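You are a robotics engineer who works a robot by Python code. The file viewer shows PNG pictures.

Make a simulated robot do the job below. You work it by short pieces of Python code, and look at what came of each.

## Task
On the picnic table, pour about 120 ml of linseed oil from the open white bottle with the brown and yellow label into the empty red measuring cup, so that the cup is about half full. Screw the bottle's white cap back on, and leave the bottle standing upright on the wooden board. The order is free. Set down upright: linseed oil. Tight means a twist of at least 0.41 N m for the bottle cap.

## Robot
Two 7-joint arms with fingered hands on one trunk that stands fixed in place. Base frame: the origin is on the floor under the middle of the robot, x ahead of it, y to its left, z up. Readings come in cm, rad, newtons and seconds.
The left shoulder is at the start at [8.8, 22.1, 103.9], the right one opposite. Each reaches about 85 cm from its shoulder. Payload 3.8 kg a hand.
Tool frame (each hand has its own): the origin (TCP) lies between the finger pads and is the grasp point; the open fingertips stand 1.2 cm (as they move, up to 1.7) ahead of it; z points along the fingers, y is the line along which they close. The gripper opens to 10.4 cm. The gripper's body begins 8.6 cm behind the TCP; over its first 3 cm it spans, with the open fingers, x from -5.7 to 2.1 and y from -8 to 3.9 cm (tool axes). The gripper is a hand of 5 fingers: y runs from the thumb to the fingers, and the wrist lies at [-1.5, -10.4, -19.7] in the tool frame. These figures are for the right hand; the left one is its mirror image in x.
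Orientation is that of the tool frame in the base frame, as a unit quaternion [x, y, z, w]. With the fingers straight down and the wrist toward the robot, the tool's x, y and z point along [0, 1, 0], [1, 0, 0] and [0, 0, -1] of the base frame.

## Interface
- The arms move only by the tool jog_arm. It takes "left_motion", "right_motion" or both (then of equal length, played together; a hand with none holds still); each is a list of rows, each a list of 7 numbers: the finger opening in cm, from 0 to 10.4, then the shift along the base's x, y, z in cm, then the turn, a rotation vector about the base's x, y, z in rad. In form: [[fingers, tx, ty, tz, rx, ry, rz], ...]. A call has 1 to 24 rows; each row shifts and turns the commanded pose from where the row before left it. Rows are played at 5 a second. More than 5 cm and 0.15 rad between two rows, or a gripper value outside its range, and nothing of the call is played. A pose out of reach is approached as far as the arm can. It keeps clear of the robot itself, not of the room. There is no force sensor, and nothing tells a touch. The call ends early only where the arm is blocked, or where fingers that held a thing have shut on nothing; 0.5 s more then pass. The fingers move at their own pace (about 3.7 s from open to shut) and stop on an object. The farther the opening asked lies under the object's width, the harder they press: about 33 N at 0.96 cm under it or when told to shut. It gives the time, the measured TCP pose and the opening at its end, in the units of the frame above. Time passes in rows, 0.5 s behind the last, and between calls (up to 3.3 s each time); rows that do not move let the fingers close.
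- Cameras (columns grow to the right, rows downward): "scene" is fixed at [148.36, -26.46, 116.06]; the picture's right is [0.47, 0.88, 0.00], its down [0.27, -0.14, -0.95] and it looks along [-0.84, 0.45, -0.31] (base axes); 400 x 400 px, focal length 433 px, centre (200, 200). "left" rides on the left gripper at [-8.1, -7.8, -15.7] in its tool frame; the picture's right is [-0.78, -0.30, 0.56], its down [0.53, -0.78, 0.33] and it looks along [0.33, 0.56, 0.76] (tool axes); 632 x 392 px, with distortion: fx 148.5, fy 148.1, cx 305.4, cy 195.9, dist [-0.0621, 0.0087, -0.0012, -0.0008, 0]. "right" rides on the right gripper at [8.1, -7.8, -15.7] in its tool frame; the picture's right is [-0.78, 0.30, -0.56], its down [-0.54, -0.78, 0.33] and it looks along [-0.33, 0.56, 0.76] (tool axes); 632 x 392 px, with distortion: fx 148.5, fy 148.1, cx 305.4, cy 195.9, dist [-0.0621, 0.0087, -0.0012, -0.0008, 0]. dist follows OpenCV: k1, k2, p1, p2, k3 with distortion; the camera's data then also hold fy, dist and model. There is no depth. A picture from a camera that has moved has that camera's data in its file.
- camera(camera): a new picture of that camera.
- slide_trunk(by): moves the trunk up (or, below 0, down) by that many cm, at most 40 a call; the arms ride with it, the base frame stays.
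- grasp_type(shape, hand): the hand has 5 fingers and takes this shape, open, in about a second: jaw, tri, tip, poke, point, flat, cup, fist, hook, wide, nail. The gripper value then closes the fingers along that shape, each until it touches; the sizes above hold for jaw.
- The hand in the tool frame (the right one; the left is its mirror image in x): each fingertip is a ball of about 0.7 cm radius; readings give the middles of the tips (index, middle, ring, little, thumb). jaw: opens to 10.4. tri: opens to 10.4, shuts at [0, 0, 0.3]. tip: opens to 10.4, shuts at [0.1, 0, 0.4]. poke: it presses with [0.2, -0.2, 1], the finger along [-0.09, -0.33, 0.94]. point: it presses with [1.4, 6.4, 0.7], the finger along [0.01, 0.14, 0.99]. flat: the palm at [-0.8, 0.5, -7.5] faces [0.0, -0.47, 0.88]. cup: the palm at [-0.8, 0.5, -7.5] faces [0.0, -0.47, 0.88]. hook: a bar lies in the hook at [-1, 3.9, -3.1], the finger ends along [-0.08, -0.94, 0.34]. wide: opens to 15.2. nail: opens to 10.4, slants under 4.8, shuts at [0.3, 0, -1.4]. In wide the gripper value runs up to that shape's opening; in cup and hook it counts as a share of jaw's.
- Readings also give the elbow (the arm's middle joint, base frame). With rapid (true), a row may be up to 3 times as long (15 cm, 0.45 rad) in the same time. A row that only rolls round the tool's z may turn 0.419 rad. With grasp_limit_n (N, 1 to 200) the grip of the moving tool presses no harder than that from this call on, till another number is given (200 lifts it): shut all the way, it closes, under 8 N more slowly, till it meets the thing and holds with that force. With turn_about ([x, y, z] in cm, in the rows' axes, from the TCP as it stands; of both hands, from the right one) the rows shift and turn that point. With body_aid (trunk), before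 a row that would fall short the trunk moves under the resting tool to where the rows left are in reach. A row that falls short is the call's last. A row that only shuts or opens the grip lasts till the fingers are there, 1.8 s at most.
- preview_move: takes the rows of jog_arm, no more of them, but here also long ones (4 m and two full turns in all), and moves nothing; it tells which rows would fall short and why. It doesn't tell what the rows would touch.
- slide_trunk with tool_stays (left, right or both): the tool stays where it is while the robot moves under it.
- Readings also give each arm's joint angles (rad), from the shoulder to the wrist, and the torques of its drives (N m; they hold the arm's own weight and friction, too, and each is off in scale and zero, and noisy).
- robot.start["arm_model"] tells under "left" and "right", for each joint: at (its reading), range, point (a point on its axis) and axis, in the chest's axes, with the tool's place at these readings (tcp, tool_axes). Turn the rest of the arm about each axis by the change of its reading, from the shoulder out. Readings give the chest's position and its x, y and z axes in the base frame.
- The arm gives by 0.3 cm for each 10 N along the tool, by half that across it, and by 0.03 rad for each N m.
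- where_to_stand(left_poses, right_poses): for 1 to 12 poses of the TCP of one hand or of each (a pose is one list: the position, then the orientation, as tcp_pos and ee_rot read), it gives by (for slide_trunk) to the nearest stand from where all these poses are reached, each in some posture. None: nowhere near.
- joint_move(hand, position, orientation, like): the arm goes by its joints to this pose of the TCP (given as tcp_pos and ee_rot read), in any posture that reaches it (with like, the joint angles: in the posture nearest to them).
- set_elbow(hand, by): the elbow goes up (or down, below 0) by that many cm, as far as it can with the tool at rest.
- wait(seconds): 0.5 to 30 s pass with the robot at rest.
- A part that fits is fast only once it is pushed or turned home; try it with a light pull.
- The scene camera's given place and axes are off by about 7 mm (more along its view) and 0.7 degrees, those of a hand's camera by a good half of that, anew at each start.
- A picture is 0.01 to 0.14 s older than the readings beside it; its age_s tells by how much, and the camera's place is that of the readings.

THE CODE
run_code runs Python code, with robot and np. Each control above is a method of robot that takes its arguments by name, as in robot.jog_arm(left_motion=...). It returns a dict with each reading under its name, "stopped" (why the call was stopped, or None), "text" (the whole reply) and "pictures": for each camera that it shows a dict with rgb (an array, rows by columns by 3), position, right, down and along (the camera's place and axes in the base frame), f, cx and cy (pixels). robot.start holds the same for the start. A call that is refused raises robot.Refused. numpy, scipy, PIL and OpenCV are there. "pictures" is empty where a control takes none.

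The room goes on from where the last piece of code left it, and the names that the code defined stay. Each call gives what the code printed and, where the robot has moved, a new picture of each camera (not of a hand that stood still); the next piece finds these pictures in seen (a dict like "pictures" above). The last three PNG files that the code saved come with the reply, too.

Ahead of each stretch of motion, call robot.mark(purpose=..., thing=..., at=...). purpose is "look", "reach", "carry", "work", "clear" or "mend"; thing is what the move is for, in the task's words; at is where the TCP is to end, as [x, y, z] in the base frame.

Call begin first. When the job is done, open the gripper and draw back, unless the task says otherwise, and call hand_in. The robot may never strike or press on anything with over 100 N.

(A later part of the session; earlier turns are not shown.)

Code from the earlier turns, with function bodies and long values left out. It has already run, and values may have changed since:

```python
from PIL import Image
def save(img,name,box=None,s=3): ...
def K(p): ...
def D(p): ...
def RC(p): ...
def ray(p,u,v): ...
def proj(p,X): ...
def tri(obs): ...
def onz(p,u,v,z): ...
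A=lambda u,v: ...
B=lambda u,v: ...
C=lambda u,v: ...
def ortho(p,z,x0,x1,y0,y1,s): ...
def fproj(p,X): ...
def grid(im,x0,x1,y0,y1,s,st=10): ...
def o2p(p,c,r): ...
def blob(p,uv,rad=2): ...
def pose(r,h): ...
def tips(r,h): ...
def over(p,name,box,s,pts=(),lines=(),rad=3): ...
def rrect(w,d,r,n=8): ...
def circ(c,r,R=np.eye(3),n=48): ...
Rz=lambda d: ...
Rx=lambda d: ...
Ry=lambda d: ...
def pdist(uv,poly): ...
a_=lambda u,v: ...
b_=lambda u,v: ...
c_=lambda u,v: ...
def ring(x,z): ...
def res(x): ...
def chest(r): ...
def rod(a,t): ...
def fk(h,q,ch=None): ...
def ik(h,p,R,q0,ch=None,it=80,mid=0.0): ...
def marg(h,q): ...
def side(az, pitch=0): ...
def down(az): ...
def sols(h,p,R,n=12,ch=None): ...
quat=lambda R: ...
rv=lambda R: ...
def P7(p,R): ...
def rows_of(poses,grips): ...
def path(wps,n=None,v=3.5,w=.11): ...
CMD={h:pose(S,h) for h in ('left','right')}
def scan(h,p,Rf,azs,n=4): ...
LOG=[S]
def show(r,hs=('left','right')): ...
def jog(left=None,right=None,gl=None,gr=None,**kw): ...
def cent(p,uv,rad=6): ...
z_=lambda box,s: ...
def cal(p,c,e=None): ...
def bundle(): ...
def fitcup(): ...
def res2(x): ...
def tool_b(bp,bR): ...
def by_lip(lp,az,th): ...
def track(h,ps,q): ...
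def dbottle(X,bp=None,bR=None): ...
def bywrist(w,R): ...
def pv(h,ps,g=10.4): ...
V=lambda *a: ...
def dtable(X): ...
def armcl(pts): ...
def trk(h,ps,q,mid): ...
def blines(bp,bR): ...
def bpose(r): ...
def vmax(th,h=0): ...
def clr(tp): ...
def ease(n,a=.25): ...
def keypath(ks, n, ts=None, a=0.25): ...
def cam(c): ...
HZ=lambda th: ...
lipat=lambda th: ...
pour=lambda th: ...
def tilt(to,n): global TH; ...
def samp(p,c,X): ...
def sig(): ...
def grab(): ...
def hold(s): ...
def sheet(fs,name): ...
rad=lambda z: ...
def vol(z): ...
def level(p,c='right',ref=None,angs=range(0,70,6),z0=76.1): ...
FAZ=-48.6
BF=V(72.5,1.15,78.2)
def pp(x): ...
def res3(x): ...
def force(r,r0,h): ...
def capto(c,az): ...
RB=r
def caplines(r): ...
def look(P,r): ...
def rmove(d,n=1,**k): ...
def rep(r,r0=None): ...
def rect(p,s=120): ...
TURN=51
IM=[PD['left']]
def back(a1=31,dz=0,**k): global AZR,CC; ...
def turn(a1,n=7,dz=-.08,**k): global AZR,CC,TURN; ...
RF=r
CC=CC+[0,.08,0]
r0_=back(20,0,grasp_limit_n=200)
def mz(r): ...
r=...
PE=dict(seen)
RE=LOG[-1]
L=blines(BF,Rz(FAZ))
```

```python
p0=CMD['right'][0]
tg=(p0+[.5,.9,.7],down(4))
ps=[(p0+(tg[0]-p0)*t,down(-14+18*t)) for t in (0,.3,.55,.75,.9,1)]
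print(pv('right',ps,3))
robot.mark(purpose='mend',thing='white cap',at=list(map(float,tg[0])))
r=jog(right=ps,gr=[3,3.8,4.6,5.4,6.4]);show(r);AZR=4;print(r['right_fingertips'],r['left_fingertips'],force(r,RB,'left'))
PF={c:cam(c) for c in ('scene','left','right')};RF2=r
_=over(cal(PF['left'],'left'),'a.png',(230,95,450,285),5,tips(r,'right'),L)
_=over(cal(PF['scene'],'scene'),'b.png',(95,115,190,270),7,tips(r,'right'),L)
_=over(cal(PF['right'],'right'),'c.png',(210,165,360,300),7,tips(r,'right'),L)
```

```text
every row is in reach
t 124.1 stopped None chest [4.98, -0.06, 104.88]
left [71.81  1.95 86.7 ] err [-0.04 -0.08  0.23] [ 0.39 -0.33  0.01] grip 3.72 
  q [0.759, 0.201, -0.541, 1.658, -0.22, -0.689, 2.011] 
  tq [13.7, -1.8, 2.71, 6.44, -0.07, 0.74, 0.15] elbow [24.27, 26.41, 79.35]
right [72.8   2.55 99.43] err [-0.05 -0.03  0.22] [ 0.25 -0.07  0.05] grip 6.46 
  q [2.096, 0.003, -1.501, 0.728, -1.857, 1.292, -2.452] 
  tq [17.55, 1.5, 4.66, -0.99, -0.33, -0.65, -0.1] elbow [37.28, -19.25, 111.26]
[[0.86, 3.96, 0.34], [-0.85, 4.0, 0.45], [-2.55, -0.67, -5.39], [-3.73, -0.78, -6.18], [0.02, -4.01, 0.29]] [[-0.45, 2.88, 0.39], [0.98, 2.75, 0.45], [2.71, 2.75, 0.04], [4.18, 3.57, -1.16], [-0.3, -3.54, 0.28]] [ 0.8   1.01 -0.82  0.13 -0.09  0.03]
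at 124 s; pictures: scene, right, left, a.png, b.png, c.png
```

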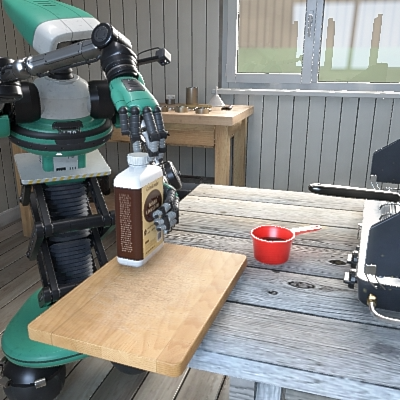

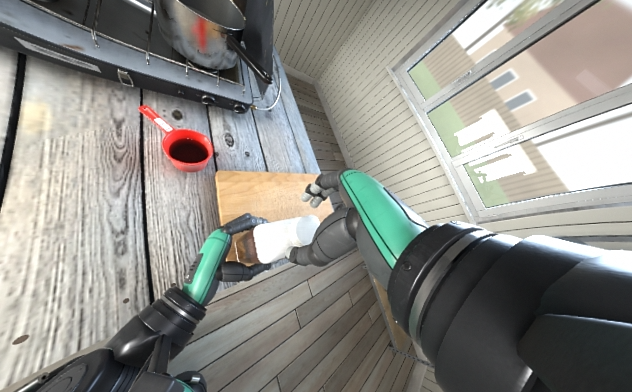

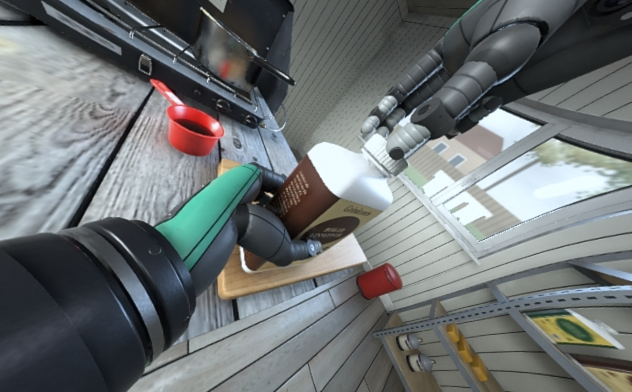

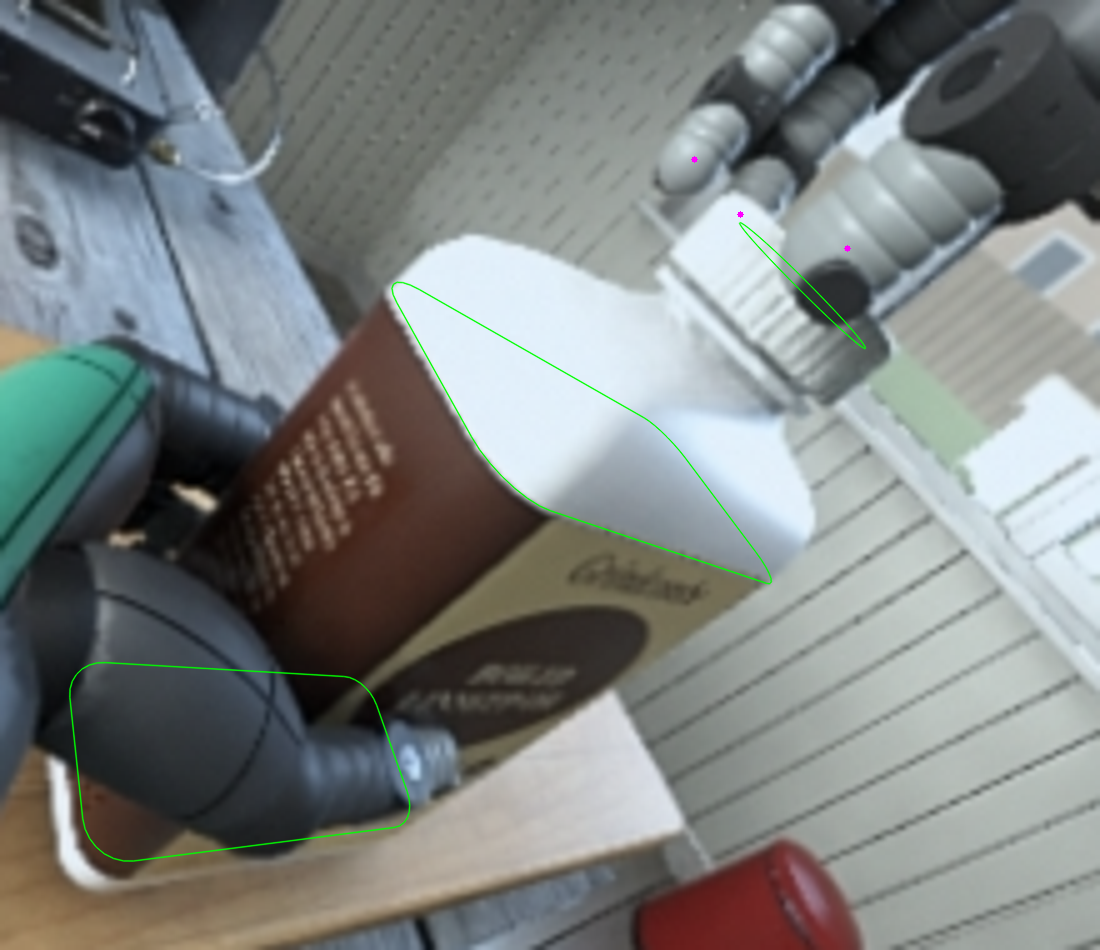

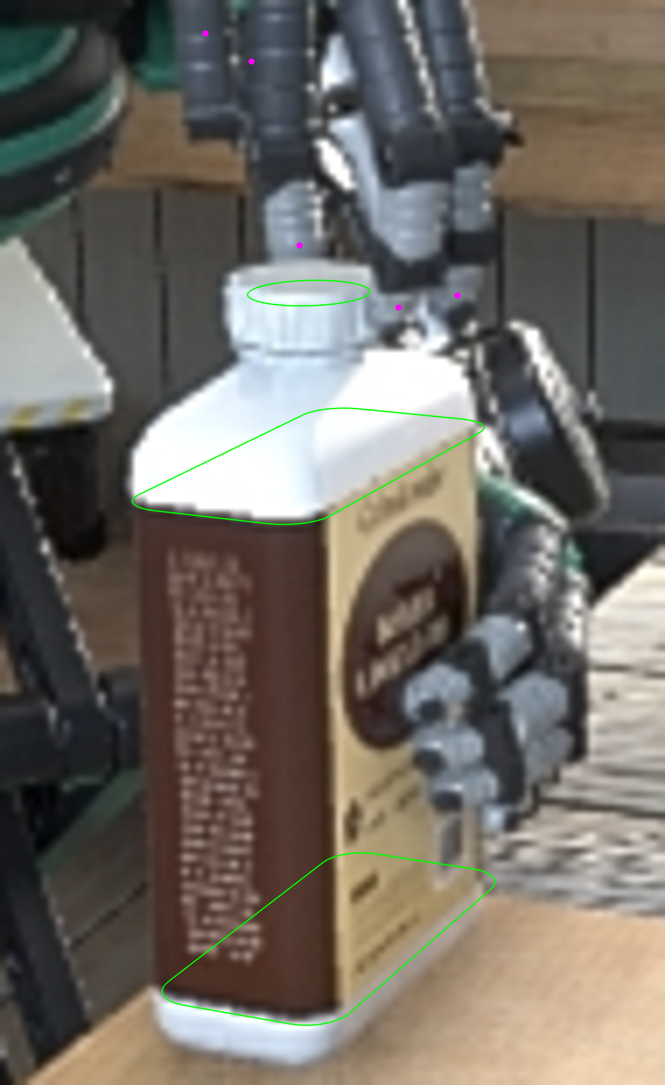

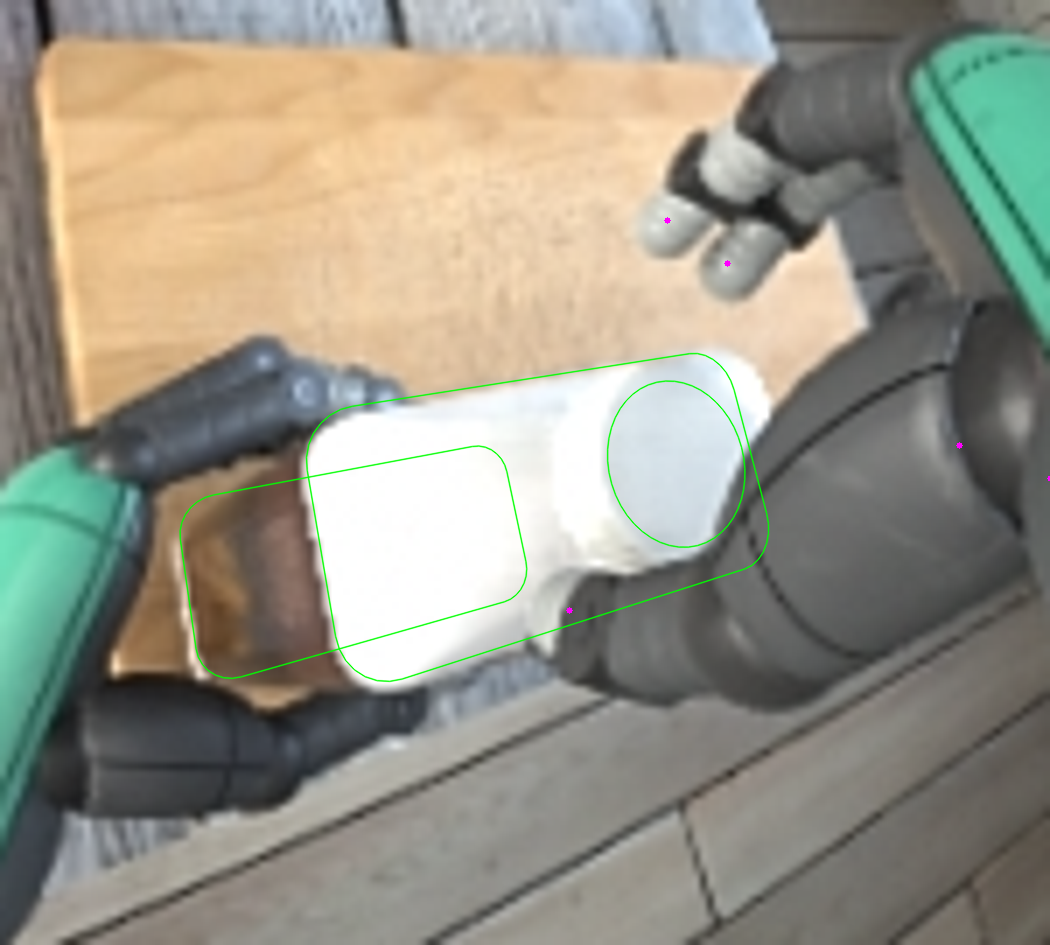

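```python
# gravity model for the right arm from unloaded readings: link masses at points + zero offsets
def greg(r,h='right'):
    q=r[h+'_joint angles'];p,R,pts,J=fk(h,q,chest(r));ax=J[3:].T
    loc=[(2,(pts[1]+pts[3])/2),(2,pts[3]),(3,pts[4]),(4,pts[5]),(6,p+R@[-1.5,-7,-15.3]),(6,p+R@[-1.5,0,-6]),(6,p+R@[8,-7.8,-15.7]),(6,p+R@[-1.5,-4,-3])]
    return np.array([[np.cross(ax[j],X-pts[j])[2]/100 if j<=k else 0 for k,X in loc] for j in range(7)])
free=[r for r in LOG if r['time']<74 and not 7<r['time']<8]+[RF2]
sg=np.array([.45,.45,.25,.25,.05,.05,.04])
A_=np.vstack([np.c_[greg(r),np.eye(7)]/sg[:,None] for r in free]);b_v=np.concatenate([np.array(r['right_joint torques'])/sg for r in free])
A_=np.vstack([A_,np.diag([.1]*8+list(1/sg))]);b_v=np.r_[b_v,np.zeros(15)];GM=np.linalg.lstsq(A_,b_v,rcond=None)[0];print(GM)
ext=lambda r:np.array(r['right_joint torques'])-np.c_[greg(r),np.eye(7)]@GM
print('noise',np.std([ext(r) for r in free],0))
def wrench(r,c=None):
    p,R,pts,J=fk('right',r['right_joint angles'],chest(r));ax=J[3:].T;c=p+R@[-.3,0,.4] if c is None else c
    Jc=np.vstack([np.cross(ax,c-pts).T/100,ax.T]);w=1/np.array([.7,.6,.4,.4,.08,.08,.05])
    A_=np.vstack([Jc.T*w[:,None],np.diag([1/30]*3+[1/.1,1/.1,1/5])]);x=-np.linalg.lstsq(A_,np.r_[ext(r)*w,np.zeros(6)],rcond=None)[0]
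    return x,np.sqrt(np.linalg.inv(A_.T@A_)[5,5])
for r in LOG:
    if r['time']>71: print(r['time'],r['right_grip_width'],*wrench(r),ext(r)[4:])
```

```text
[ 8.   16.01  7.62  4.77  5.16  5.56 -0.04  0.35  0.15  0.75 -0.05 -0.15  0.11  0.01 -0.02]
noise [0.23 0.28 0.18 0.23 0.04 0.05 0.03]
71.4 3.27 [ 0.21 -0.17 -0.16  0.03  0.01  0.04] 0.07812557904919695 [-0.01  0.01  0.02]
71.9 3.27 [-0.17 -0.13 -0.07  0.   -0.01  0.05] 0.07814601250065217 [-0.02 -0.03  0.04]
72.6 3.27 [-0.24  0.04 -0.05 -0.01  0.    0.01] 0.07826698075544301 [-0.03 -0.05  0.01]
73.1 3.27 [-0.01  0.21  0.16 -0.02 -0.    0.03] 0.07819955643482376 [-0.01  0.03  0.03]
73.9 3.27 [ 0.16 -0.95 -1.06 -0.02  0.    0.02] 0.07842990658912201 [ 0.18 -0.23  0.07]
74.2 3.27 [-0.98 -0.55  1.47 -0.01  0.   -0.  ] 0.07853004736526663 [-0.01 -0.08  0.01]
74.9 3.28 [-0.19 -0.86  5.52 -0.01 -0.01 -0.04] 0.07878620567291465 [ 0.24  0.42 -0.03]
76.6 3.28 [ 0.42 -1.29  5.1   0.03  0.01  0.05] 0.07663196358348104 [0.68 0.2  0.02]
80.7 3.38 [ 0.7   0.25 -1.79  0.04  0.01  0.04] 0.0788753377284869 [-0.01 -0.02  0.02]
82.6 3.13 [ 1.28 -2.07 -0.97  0.01 -0.    0.02] 0.07676391552021514 [ 0.42 -0.14  0.05]
86.7 3.28 [ 0.27  1.65 -2.12  0.03  0.01  0.02] 0.07874033671148972 [-0.3   0.06 -0.05]
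88.6 3.26 [ 2.12 -0.17 -2.36 -0.03 -0.01  0.02] 0.07661613097620137 [ 0.13  0.18 -0.  ]
92.9 3.2 [-0.44  0.76 -1.38  0.02 -0.01  0.02] 0.07905586766356933 [-0.22 -0.08 -0.02]
94.7 3.17 [ 1.08 -1.7  -2.63 -0.01 -0.    0.04] 0.07698009913712457 [ 0.21 -0.21  0.09]
98.8 3.36 [-0.7   0.47 -1.04  0.03  0.01  0.01] 0.07884468525431308 [-0.23 -0.14 -0.03]
101.3 3.16 [ 1.68 -0.12 -1.76 -0.01 -0.01 -0.03] 0.0765522511243653 [ 0.12  0.13 -0.05]
106.2 3.3 [-0.53  2.75 -1.69  0.02  0.    0.1 ] 0.0790373893885877 [-0.61  0.12 -0.03]
108.1 3.19 [ 2.    1.64  0.41 -0.03 -0.02  0.03] 0.07708421280426069 [ 0.06  0.59 -0.07]
112.3 3.2 [ 0.12  0.4  -1.12  0.01  0.    0.04] 0.07901573425335326 [-0.08 -0.04  0.02]
114.2 3.1 [ 0.81  2.27 -1.74 -0.02 -0.01  0.45] 0.0766165517318975 [-0.47  0.59  0.29]
118.3 3.06 [-0.26  0.85 -1.48  0.04  0.02  0.07] 0.07814359201639459 [-0.31 -0.02  0.01]
119.2 3.05 [-1.5   2.8  -1.26  0.03  0.01  0.21] 0.07735690139763787 [-0.82  0.21  0.06]
120.1 2.87 [-0.93  2.9  -1.64  0.03  0.02  0.45] 0.07715994860942701 [-0.84  0.41  0.25]
121.0 2.31 [ 4.38  3.28 -1.71  0.04  0.02  0.08] 0.0773151684351736 [-0.11  1.06 -0.13]
121.9 1.64 [5.05 4.96 2.61 0.01 0.   0.05] 0.07729107451863415 [ 0.08  1.71 -0.25]
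124.1 6.46 [-0.35 -0.07  0.47 -0.01 -0.02 -0.11] 0.07683606504158688 [ 0.04 -0.05 -0.08]
at 124 s; pictures: none, as the robot has not moved
```

```python
CO=V(72.42,1.12,97.05);CT=V(-.65,.1,1.3);CC=CO.copy()
tg=capto(CC,32)
robot.mark(purpose='mend',thing='white cap',at=list(map(float,tg[0])))
r=robot.grasp_type(shape='jaw',hand='right');LOG.append(r)
ps=path([CMD['right'],tg],n=5);print(pv('right',ps,6))
r=jog(right=ps+[tg],gr=[9.5,8.6,7.7,6.8,6,5.4]);AZR=32;show(r,['right']);print(r['right_fingertips'],wrench(r))
def look2(r):
    P={c:cam(c) for c in ('scene','left','right')};L=[circ([*CO[:2],z],1.9) for z in (97.25,98.85)]
    Image.fromarray(np.hstack([over(cal(P['left'],'left'),None,(345,110,435,200),7,tips(r,'right'),L),over(cal(P['scene'],'scene'),None,(108,122,171,185),10,tips(r,'right'),L),over(cal(P['right'],'right'),None,(260,175,350,265),7,tips(r,'right'),L)])).save('a.png');return P
PG=look2(r)
```

```text
every row is in reach
t 127.1 stopped None chest [4.96, -0.06, 104.88]
right [71.89  1.59 98.56] err [-0.1  -0.03  0.21] [-0.11 -0.2   0.26] grip 5.47 
  q [2.019, 0.134, -1.377, 0.813, -1.682, 1.201, -3.011] 
  tq [18.43, 1.3, 5.45, 0.05, -0.02, -0.7, 0.01] elbow [37.44, -23.23, 109.71]
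[[0.58, 3.39, 0.43], [-1.12, 3.49, 0.39], [-2.74, 3.5, 0.0], [-4.26, 3.64, -1.3], [0.0, -3.59, 0.31]] (array([ 0.33,  0.32, -0.31,  0.  , -0.  ,  0.04]), np.float64(0.07924790618611667))
at 127 s; pictures: scene, right, a.png
```

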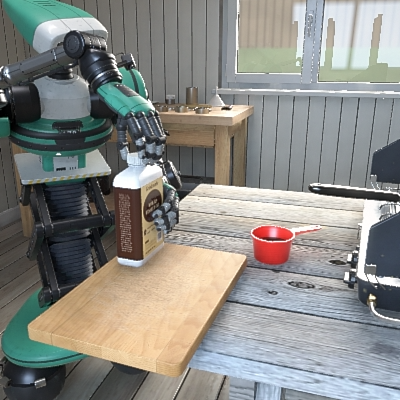

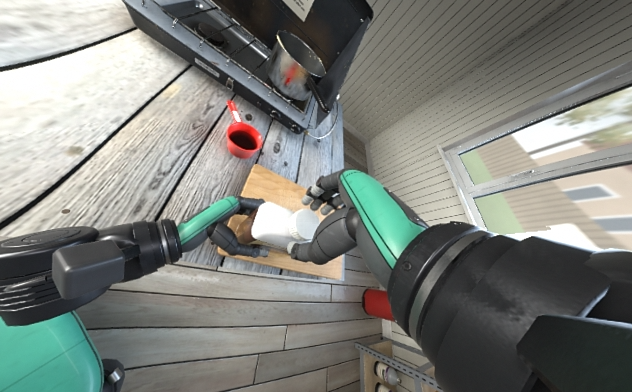

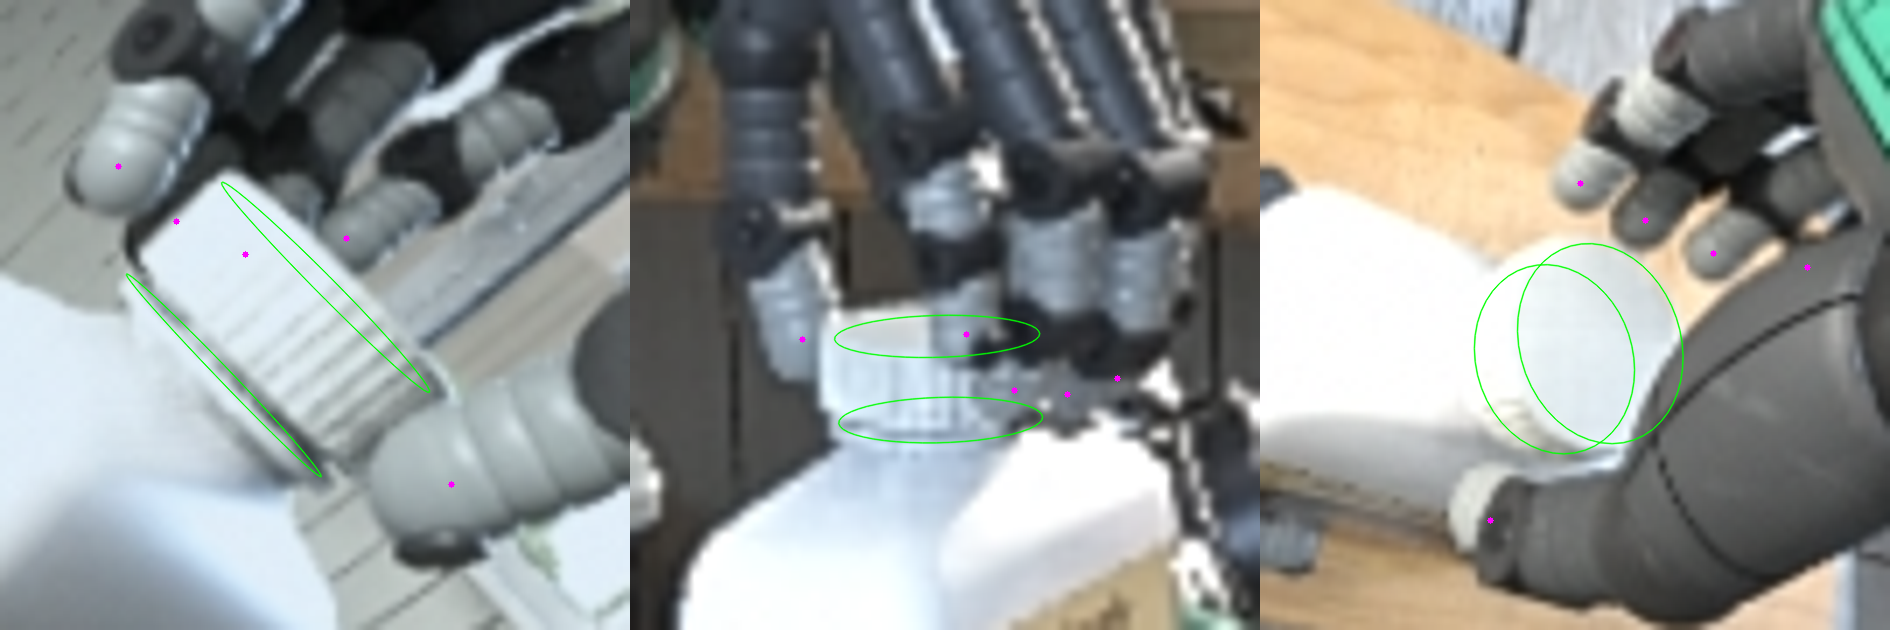

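```python
RG=r;CC=CC-[0,0,.2];tg=capto(CC,32)
r=jog(right=[CMD['right'],tg,tg,tg],gr=[5.4,1.8,1.8]);show(r,['right']);print(r['right_fingertips'],wrench(r),force(r,RG,'left'));RH=r
PH=look2(r)
```

```text
t 128.8 stopped None chest [4.95, -0.05, 104.88]
right [71.85  1.62 98.24] err [-0.14  0.    0.09] [-0.01 -0.26  0.26] grip 2.82 
  q [2.014, 0.138, -1.379, 0.822, -1.684, 1.197, -3.005] 
  tq [19.25, 1.94, 5.38, -0.49, -0.53, -0.91, -0.06] elbow [37.61, -23.27, 109.27]
[[0.51, 2.07, 0.38], [-1.19, 2.57, 0.36], [-2.68, 1.61, -0.01], [-4.24, 1.9, -1.21], [0.03, -2.32, 0.22]] (array([-1.55,  1.27, -1.01,  0.05,  0.02,  0.06]), np.float64(0.07927383825572164)) [-0.4  -0.17  0.55  0.05  0.29 -0.15]
at 129 s; pictures: scene, right, a.png
```

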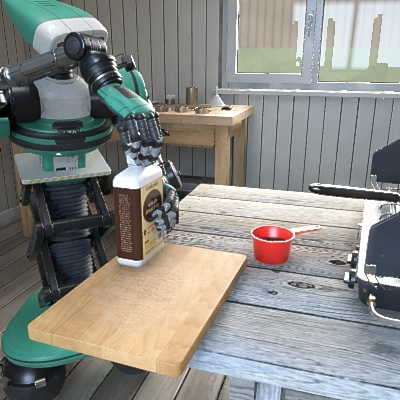

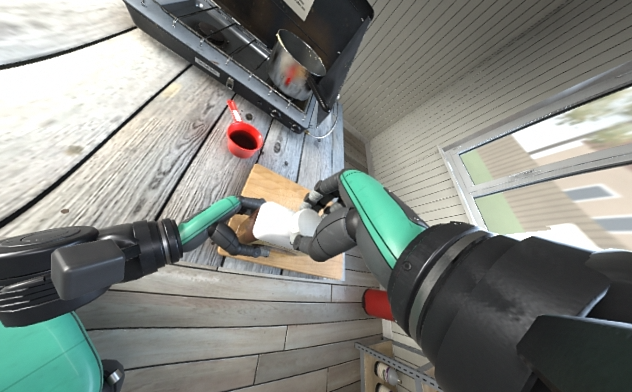

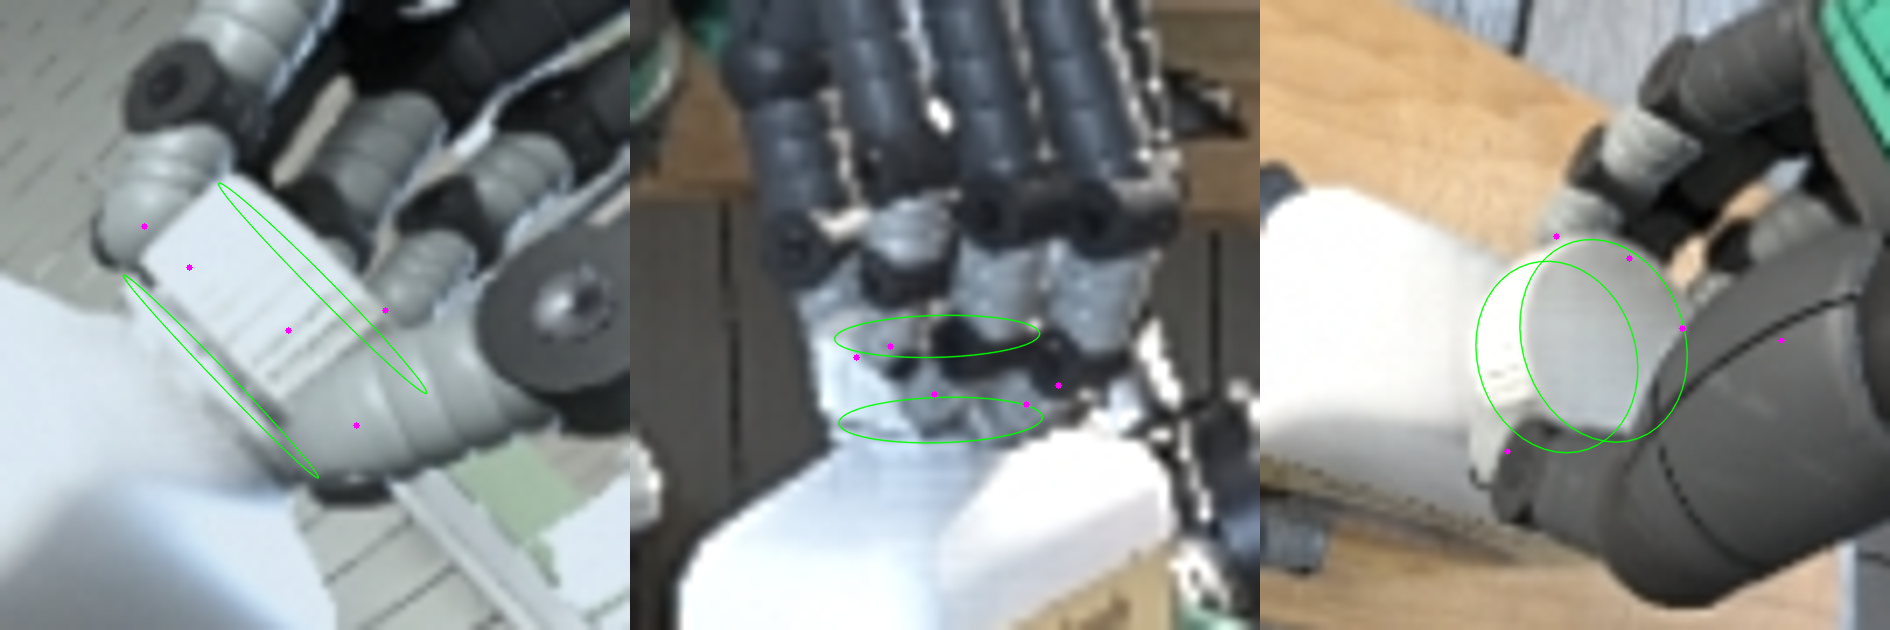

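```python
robot.mark(purpose='work',thing='screw the white cap tight',at=list(map(float,capto(CC,10)[0])))
def tight(azs,goal=.62):
    for a in azs:
        r=turn(a,2,0);w,_=wrench(r);p,R=pose(r,'right');T=np.array(r['right_fingertips'])
        print(a,r['time'],'W',w,'rot',np.degrees(rv(R@CMD['right'][1].T)),'g',r['right_grip_width'],T[[0,1,2,4],:2].tolist(),'L',force(r,RG,'left'),np.degrees(rv(pose(r,'left')[1]@CMD['left'][1].T)));IM.append(cam('left'))
        if r['stopped'] or w[5]>goal or r['right_grip_width']<2.45 or T[4,1]>-2.05 or np.hypot(*w[:2])>6.5: break
    return r
r=tight([24,19,15,11,7])
PI=look2(r);Image.fromarray(np.hstack([rect(p,80) for p in [PH['left']]+IM[-3:]])).save('b.png')
```

```text
24 129.7 W [ 0.03  2.39  0.61 -0.   -0.01  0.04] rot [ 0.13 -0.22  0.34] g 2.47 [[0.74, 2.02], [-1.17, 2.39], [-2.75, 1.5], [-0.19, -2.5]] L [ 0.62 -1.67  0.8   0.08  0.23  0.11] [-0.1  -0.01 -0.04]
19 130.6 W [-1.12  3.28  0.65  0.03  0.    0.31] rot [-0.13 -0.19  0.95] g 2.41 [[0.57, 1.86], [-1.17, 2.39], [-2.75, 1.5], [-0.31, -2.5]] L [ 1.12 -1.48  1.21  0.05  0.25 -0.07] [-0.08 -0.09 -0.3 ]
at 131 s; pictures: scene, right, a.png, b.png
```

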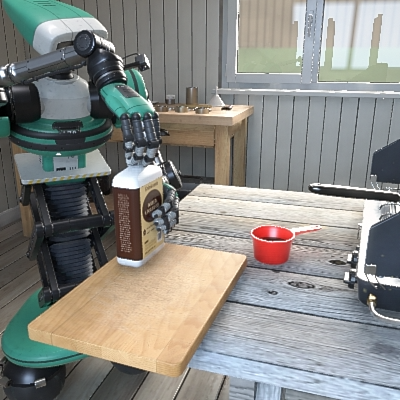

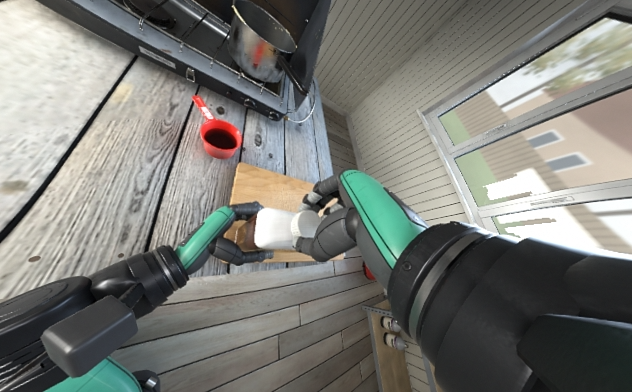

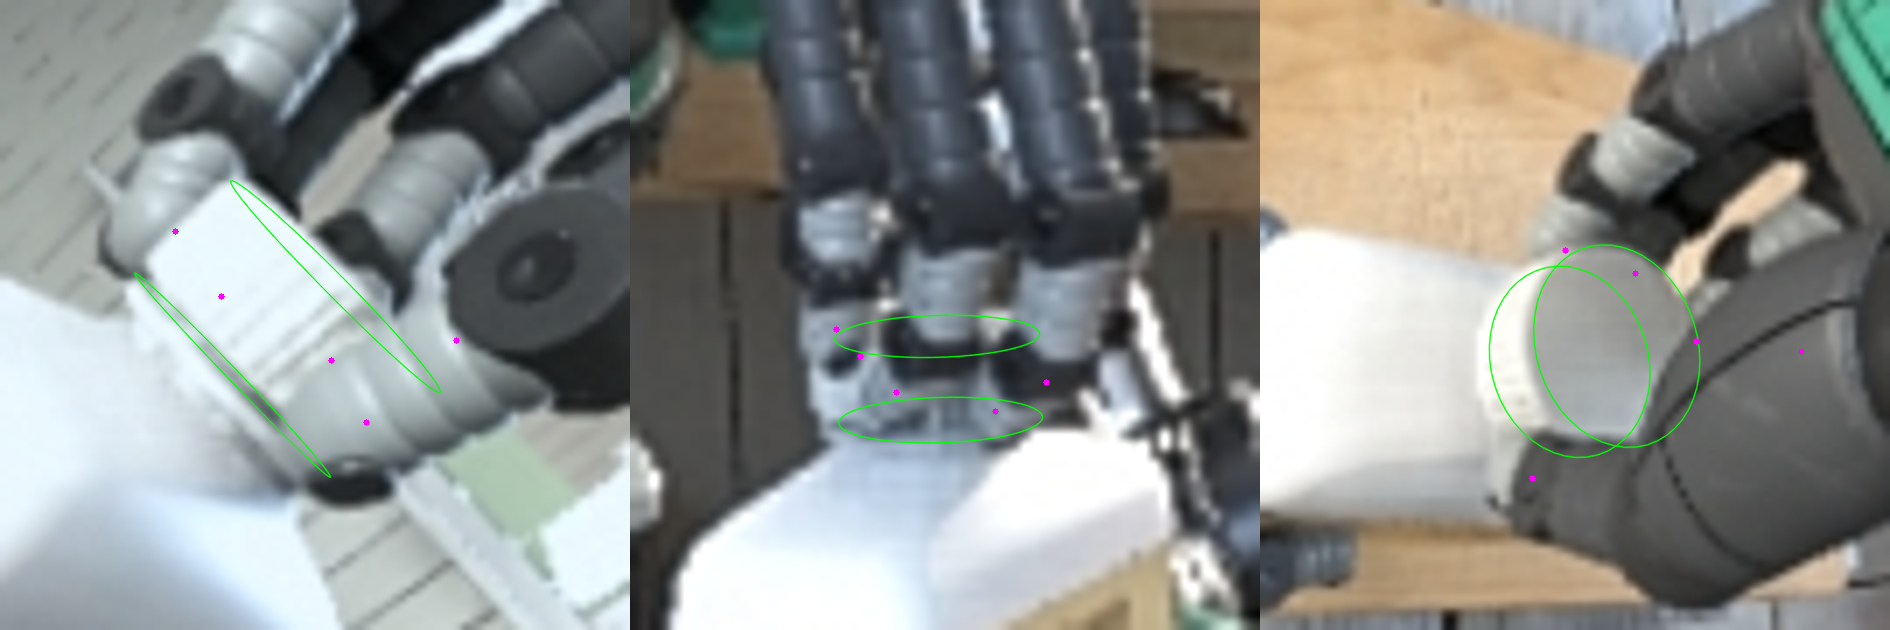

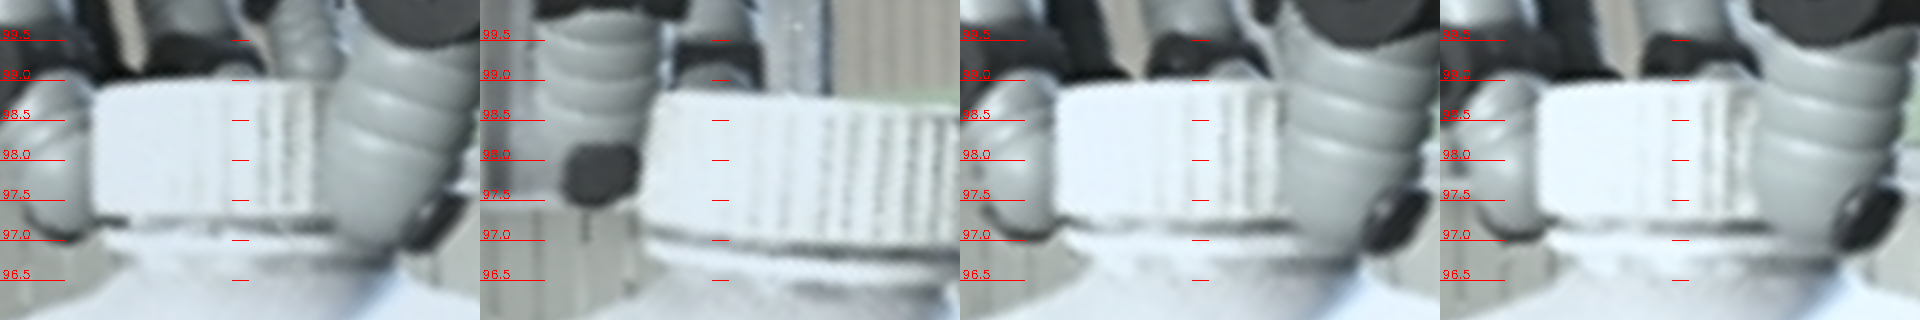

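```python
def tight(azs,goal=.62):
    last=0
    for a in azs:
        r=turn(a,2,0);w,_=wrench(r);p,R=pose(r,'right');T=np.array(r['right_fingertips'])
        print(a,r['time'],'W',w,'rot',np.degrees(rv(R@CMD['right'][1].T)),'g',r['right_grip_width'],T[[0,1,2,4],:2].tolist(),'L',force(r,RG,'left'),np.degrees(rv(pose(r,'left')[1]@CMD['left'][1].T)));IM.append(cam('left'))
        if r['stopped'] or w[5]>goal or r['right_grip_width']<2.0 or T[4,1]>-2.15 or T[4,0]>.1 or np.hypot(*w[:2])>6.5 or w[5]<last-.1: break
        last=w[5]
    return r
r=tight([15,11,7.5,4.5])
PI=look2(r);Image.fromarray(np.hstack([rect(p,80) for p in IM[-4:]])).save('b.png')
```

```text
15 131.4 W [-1.12  3.1   1.02  0.02  0.02  0.44] rot [ 0.11 -0.23  0.94] g 2.44 [[0.72, 1.85], [-1.17, 2.39], [-2.84, 1.66], [-0.25, -2.59]] L [ 3.09 -2.8   1.34  0.04  0.22  0.06] [ 0.06 -0.13 -0.53]
11 132.1 W [-1.18  3.12 -0.75  0.01 -0.01  0.49] rot [ 0.03 -0.32  0.93] g 2.42 [[0.71, 1.69], [-1.17, 2.39], [-2.84, 1.66], [-0.25, -2.59]] L [ 2.68 -2.78  1.43  0.09  0.22  0.03] [-0.02 -0.27 -0.69]
7.5 132.7 W [-1.13  3.38 -0.51  0.03  0.02  0.59] rot [-0.05 -0.41  1.42] g 2.42 [[0.72, 1.66], [-1.0, 2.42], [-2.76, 1.7], [-0.25, -2.59]] L [ 3.67 -3.47  1.58  0.07  0.17 -0.05] [-0.06 -0.15 -0.78]
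4.5 133.5 W [4.18 3.98 0.66 0.03 0.   0.09] rot [ 0.34 -0.47  0.12] g 1.49 [[0.44, 0.94], [-1.07, 1.4], [-2.72, 1.04], [1.19, 0.32]] L [-5.15 -6.5   3.88  0.46  0.39 -0.08] [ 0.35 -0.62 -0.75]
at 133 s; pictures: scene, right, left, a.png, b.png
```

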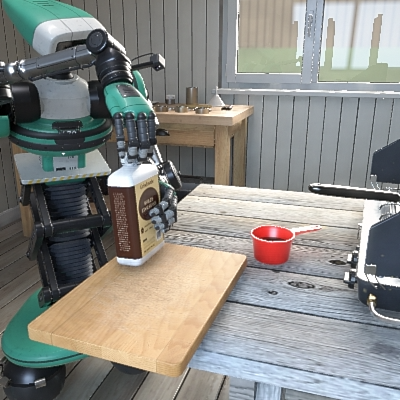

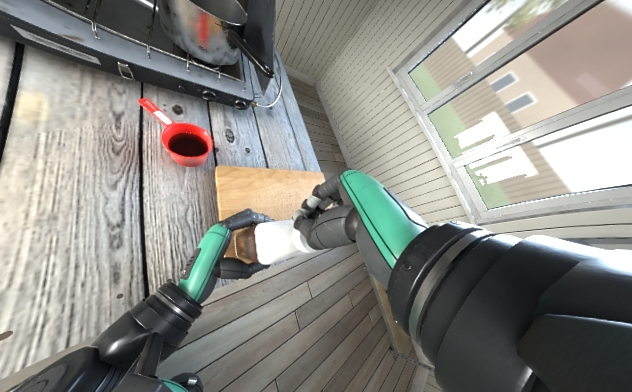

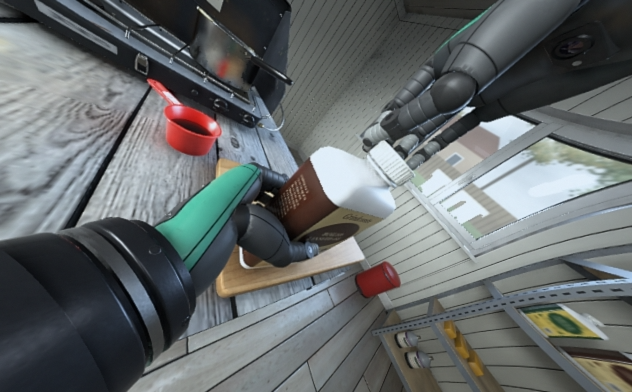

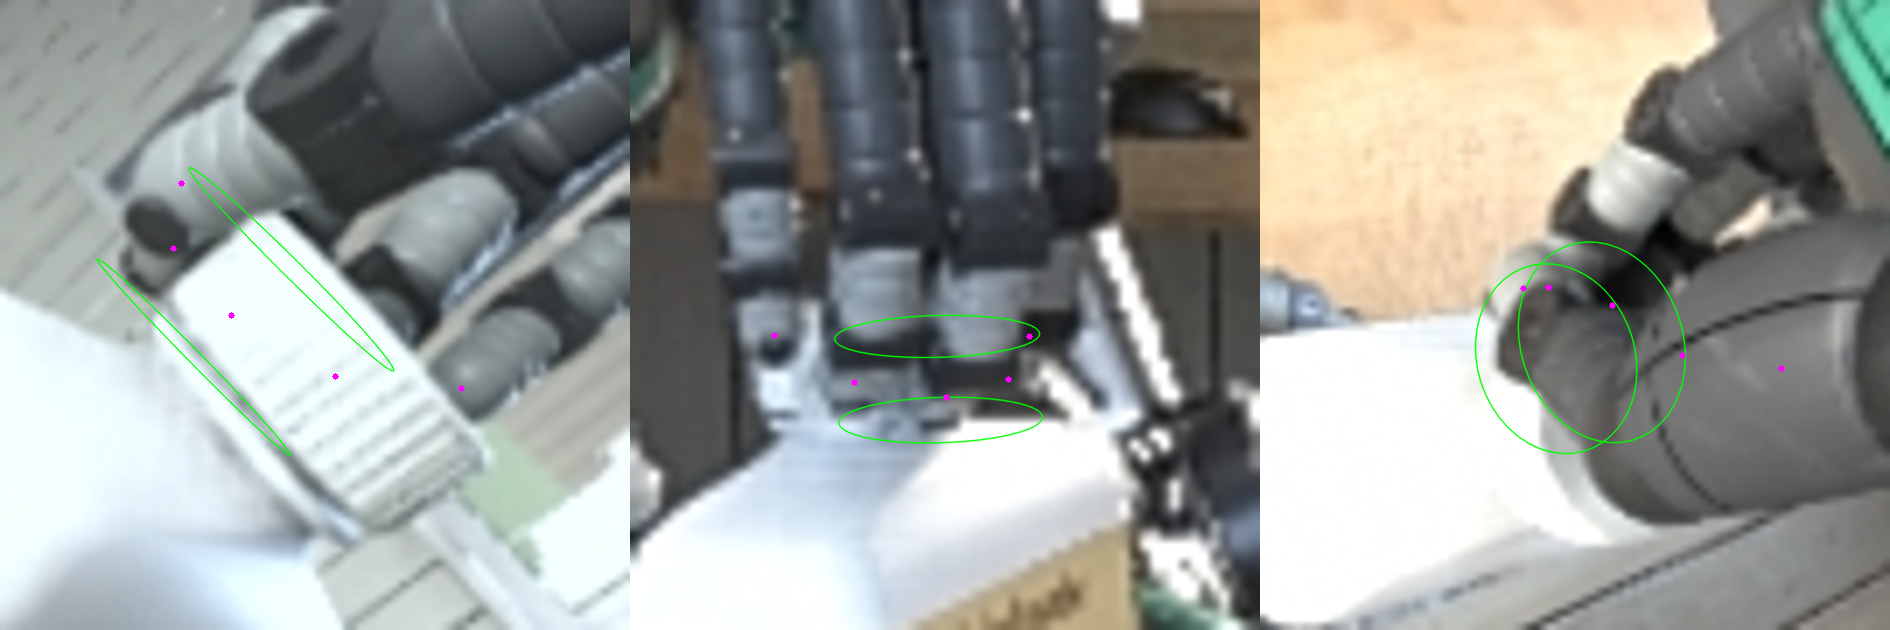

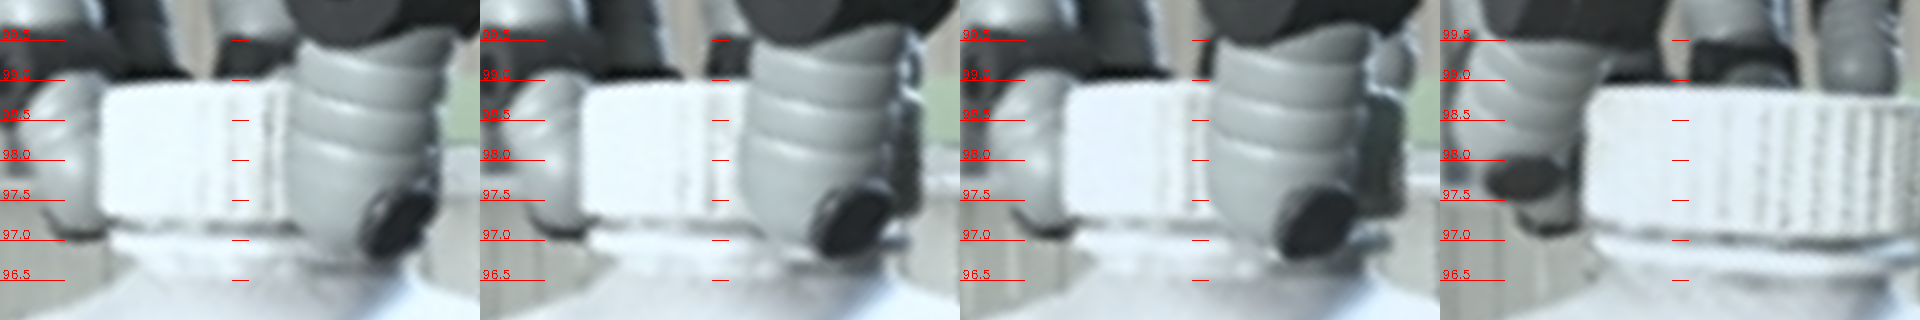

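```python
p0=CMD['right'][0]
ps=[(p0+V(*d),down(a)) for d,a in [((0,0,0),4.5),((.3,.45,.05),5),((.6,.95,.15),6),((.85,1.5,.3),7),((1,2,.6),8),((1,2.2,1.2),10),((.9,2.2,2.0),12),((.5,2,3),14)]]
t=pv('right',ps,1.8);print(t);assert 'every' in t
robot.mark(purpose='mend',thing='white cap',at=list(map(float,ps[-1][0])))
r=jog(right=ps);show(r);print(r['right_fingertips'],r['left_fingertips'],wrench(r),force(r,RG,'left'))
PJ={c:cam(c) for c in ('scene','left','right')};RJ=r
L=blines(BF,Rz(FAZ))
_=over(cal(PJ['left'],'left'),'a.png',(230,95,450,285),5,(),L)
_=over(cal(PJ['scene'],'scene'),'b.png',(95,115,190,270),7,(),L)
Image.fromarray(np.hstack([rect(p,110) for p in (PG['left'],PJ['left'])])).save('c.png')
```

```text
every row is in reach
t 135.4 stopped None chest [5.01, 0.18, 104.98]
left [71.86  2.11 86.54] err [0.01 0.08 0.07] [ 0.28 -0.18 -0.  ] grip 3.73 
  q [0.761, 0.201, -0.541, 1.658, -0.215, -0.691, 2.009] 
  tq [14.53, -1.51, 3.27, 7.02, -0.36, 0.89, 0.13] elbow [24.76, 26.66, 79.46]
right [ 72.82   3.73 101.36] err [ 0.05 -0.03  0.21] [-0.21 -0.27 -0.19] grip 1.8 
  q [2.112, -0.042, -1.445, 0.623, -1.789, 1.267, -2.69] 
  tq [17.38, 2.51, 4.06, -0.52, -0.14, -0.75, -0.04] elbow [36.6, -18.14, 111.78]
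[[0.54, 1.58, 0.37], [-1.15, 1.55, 0.44], [-2.65, 1.57, 0.16], [-4.39, 1.92, -1.26], [-0.15, -1.79, 0.31]] [[-0.7, 2.79, 0.36], [0.99, 2.78, 0.45], [2.69, 2.85, 0.04], [4.18, 3.57, -1.16], [-0.26, -3.5, 0.32]] (array([-0.52, -0.11,  0.73, -0.06, -0.03, -0.07]), np.float64(0.07727160797189753)) [ 1.71 -0.57 -1.49  0.17  0.17 -0.17]
at 135 s; pictures: scene, right, left, a.png, b.png, c.png
```

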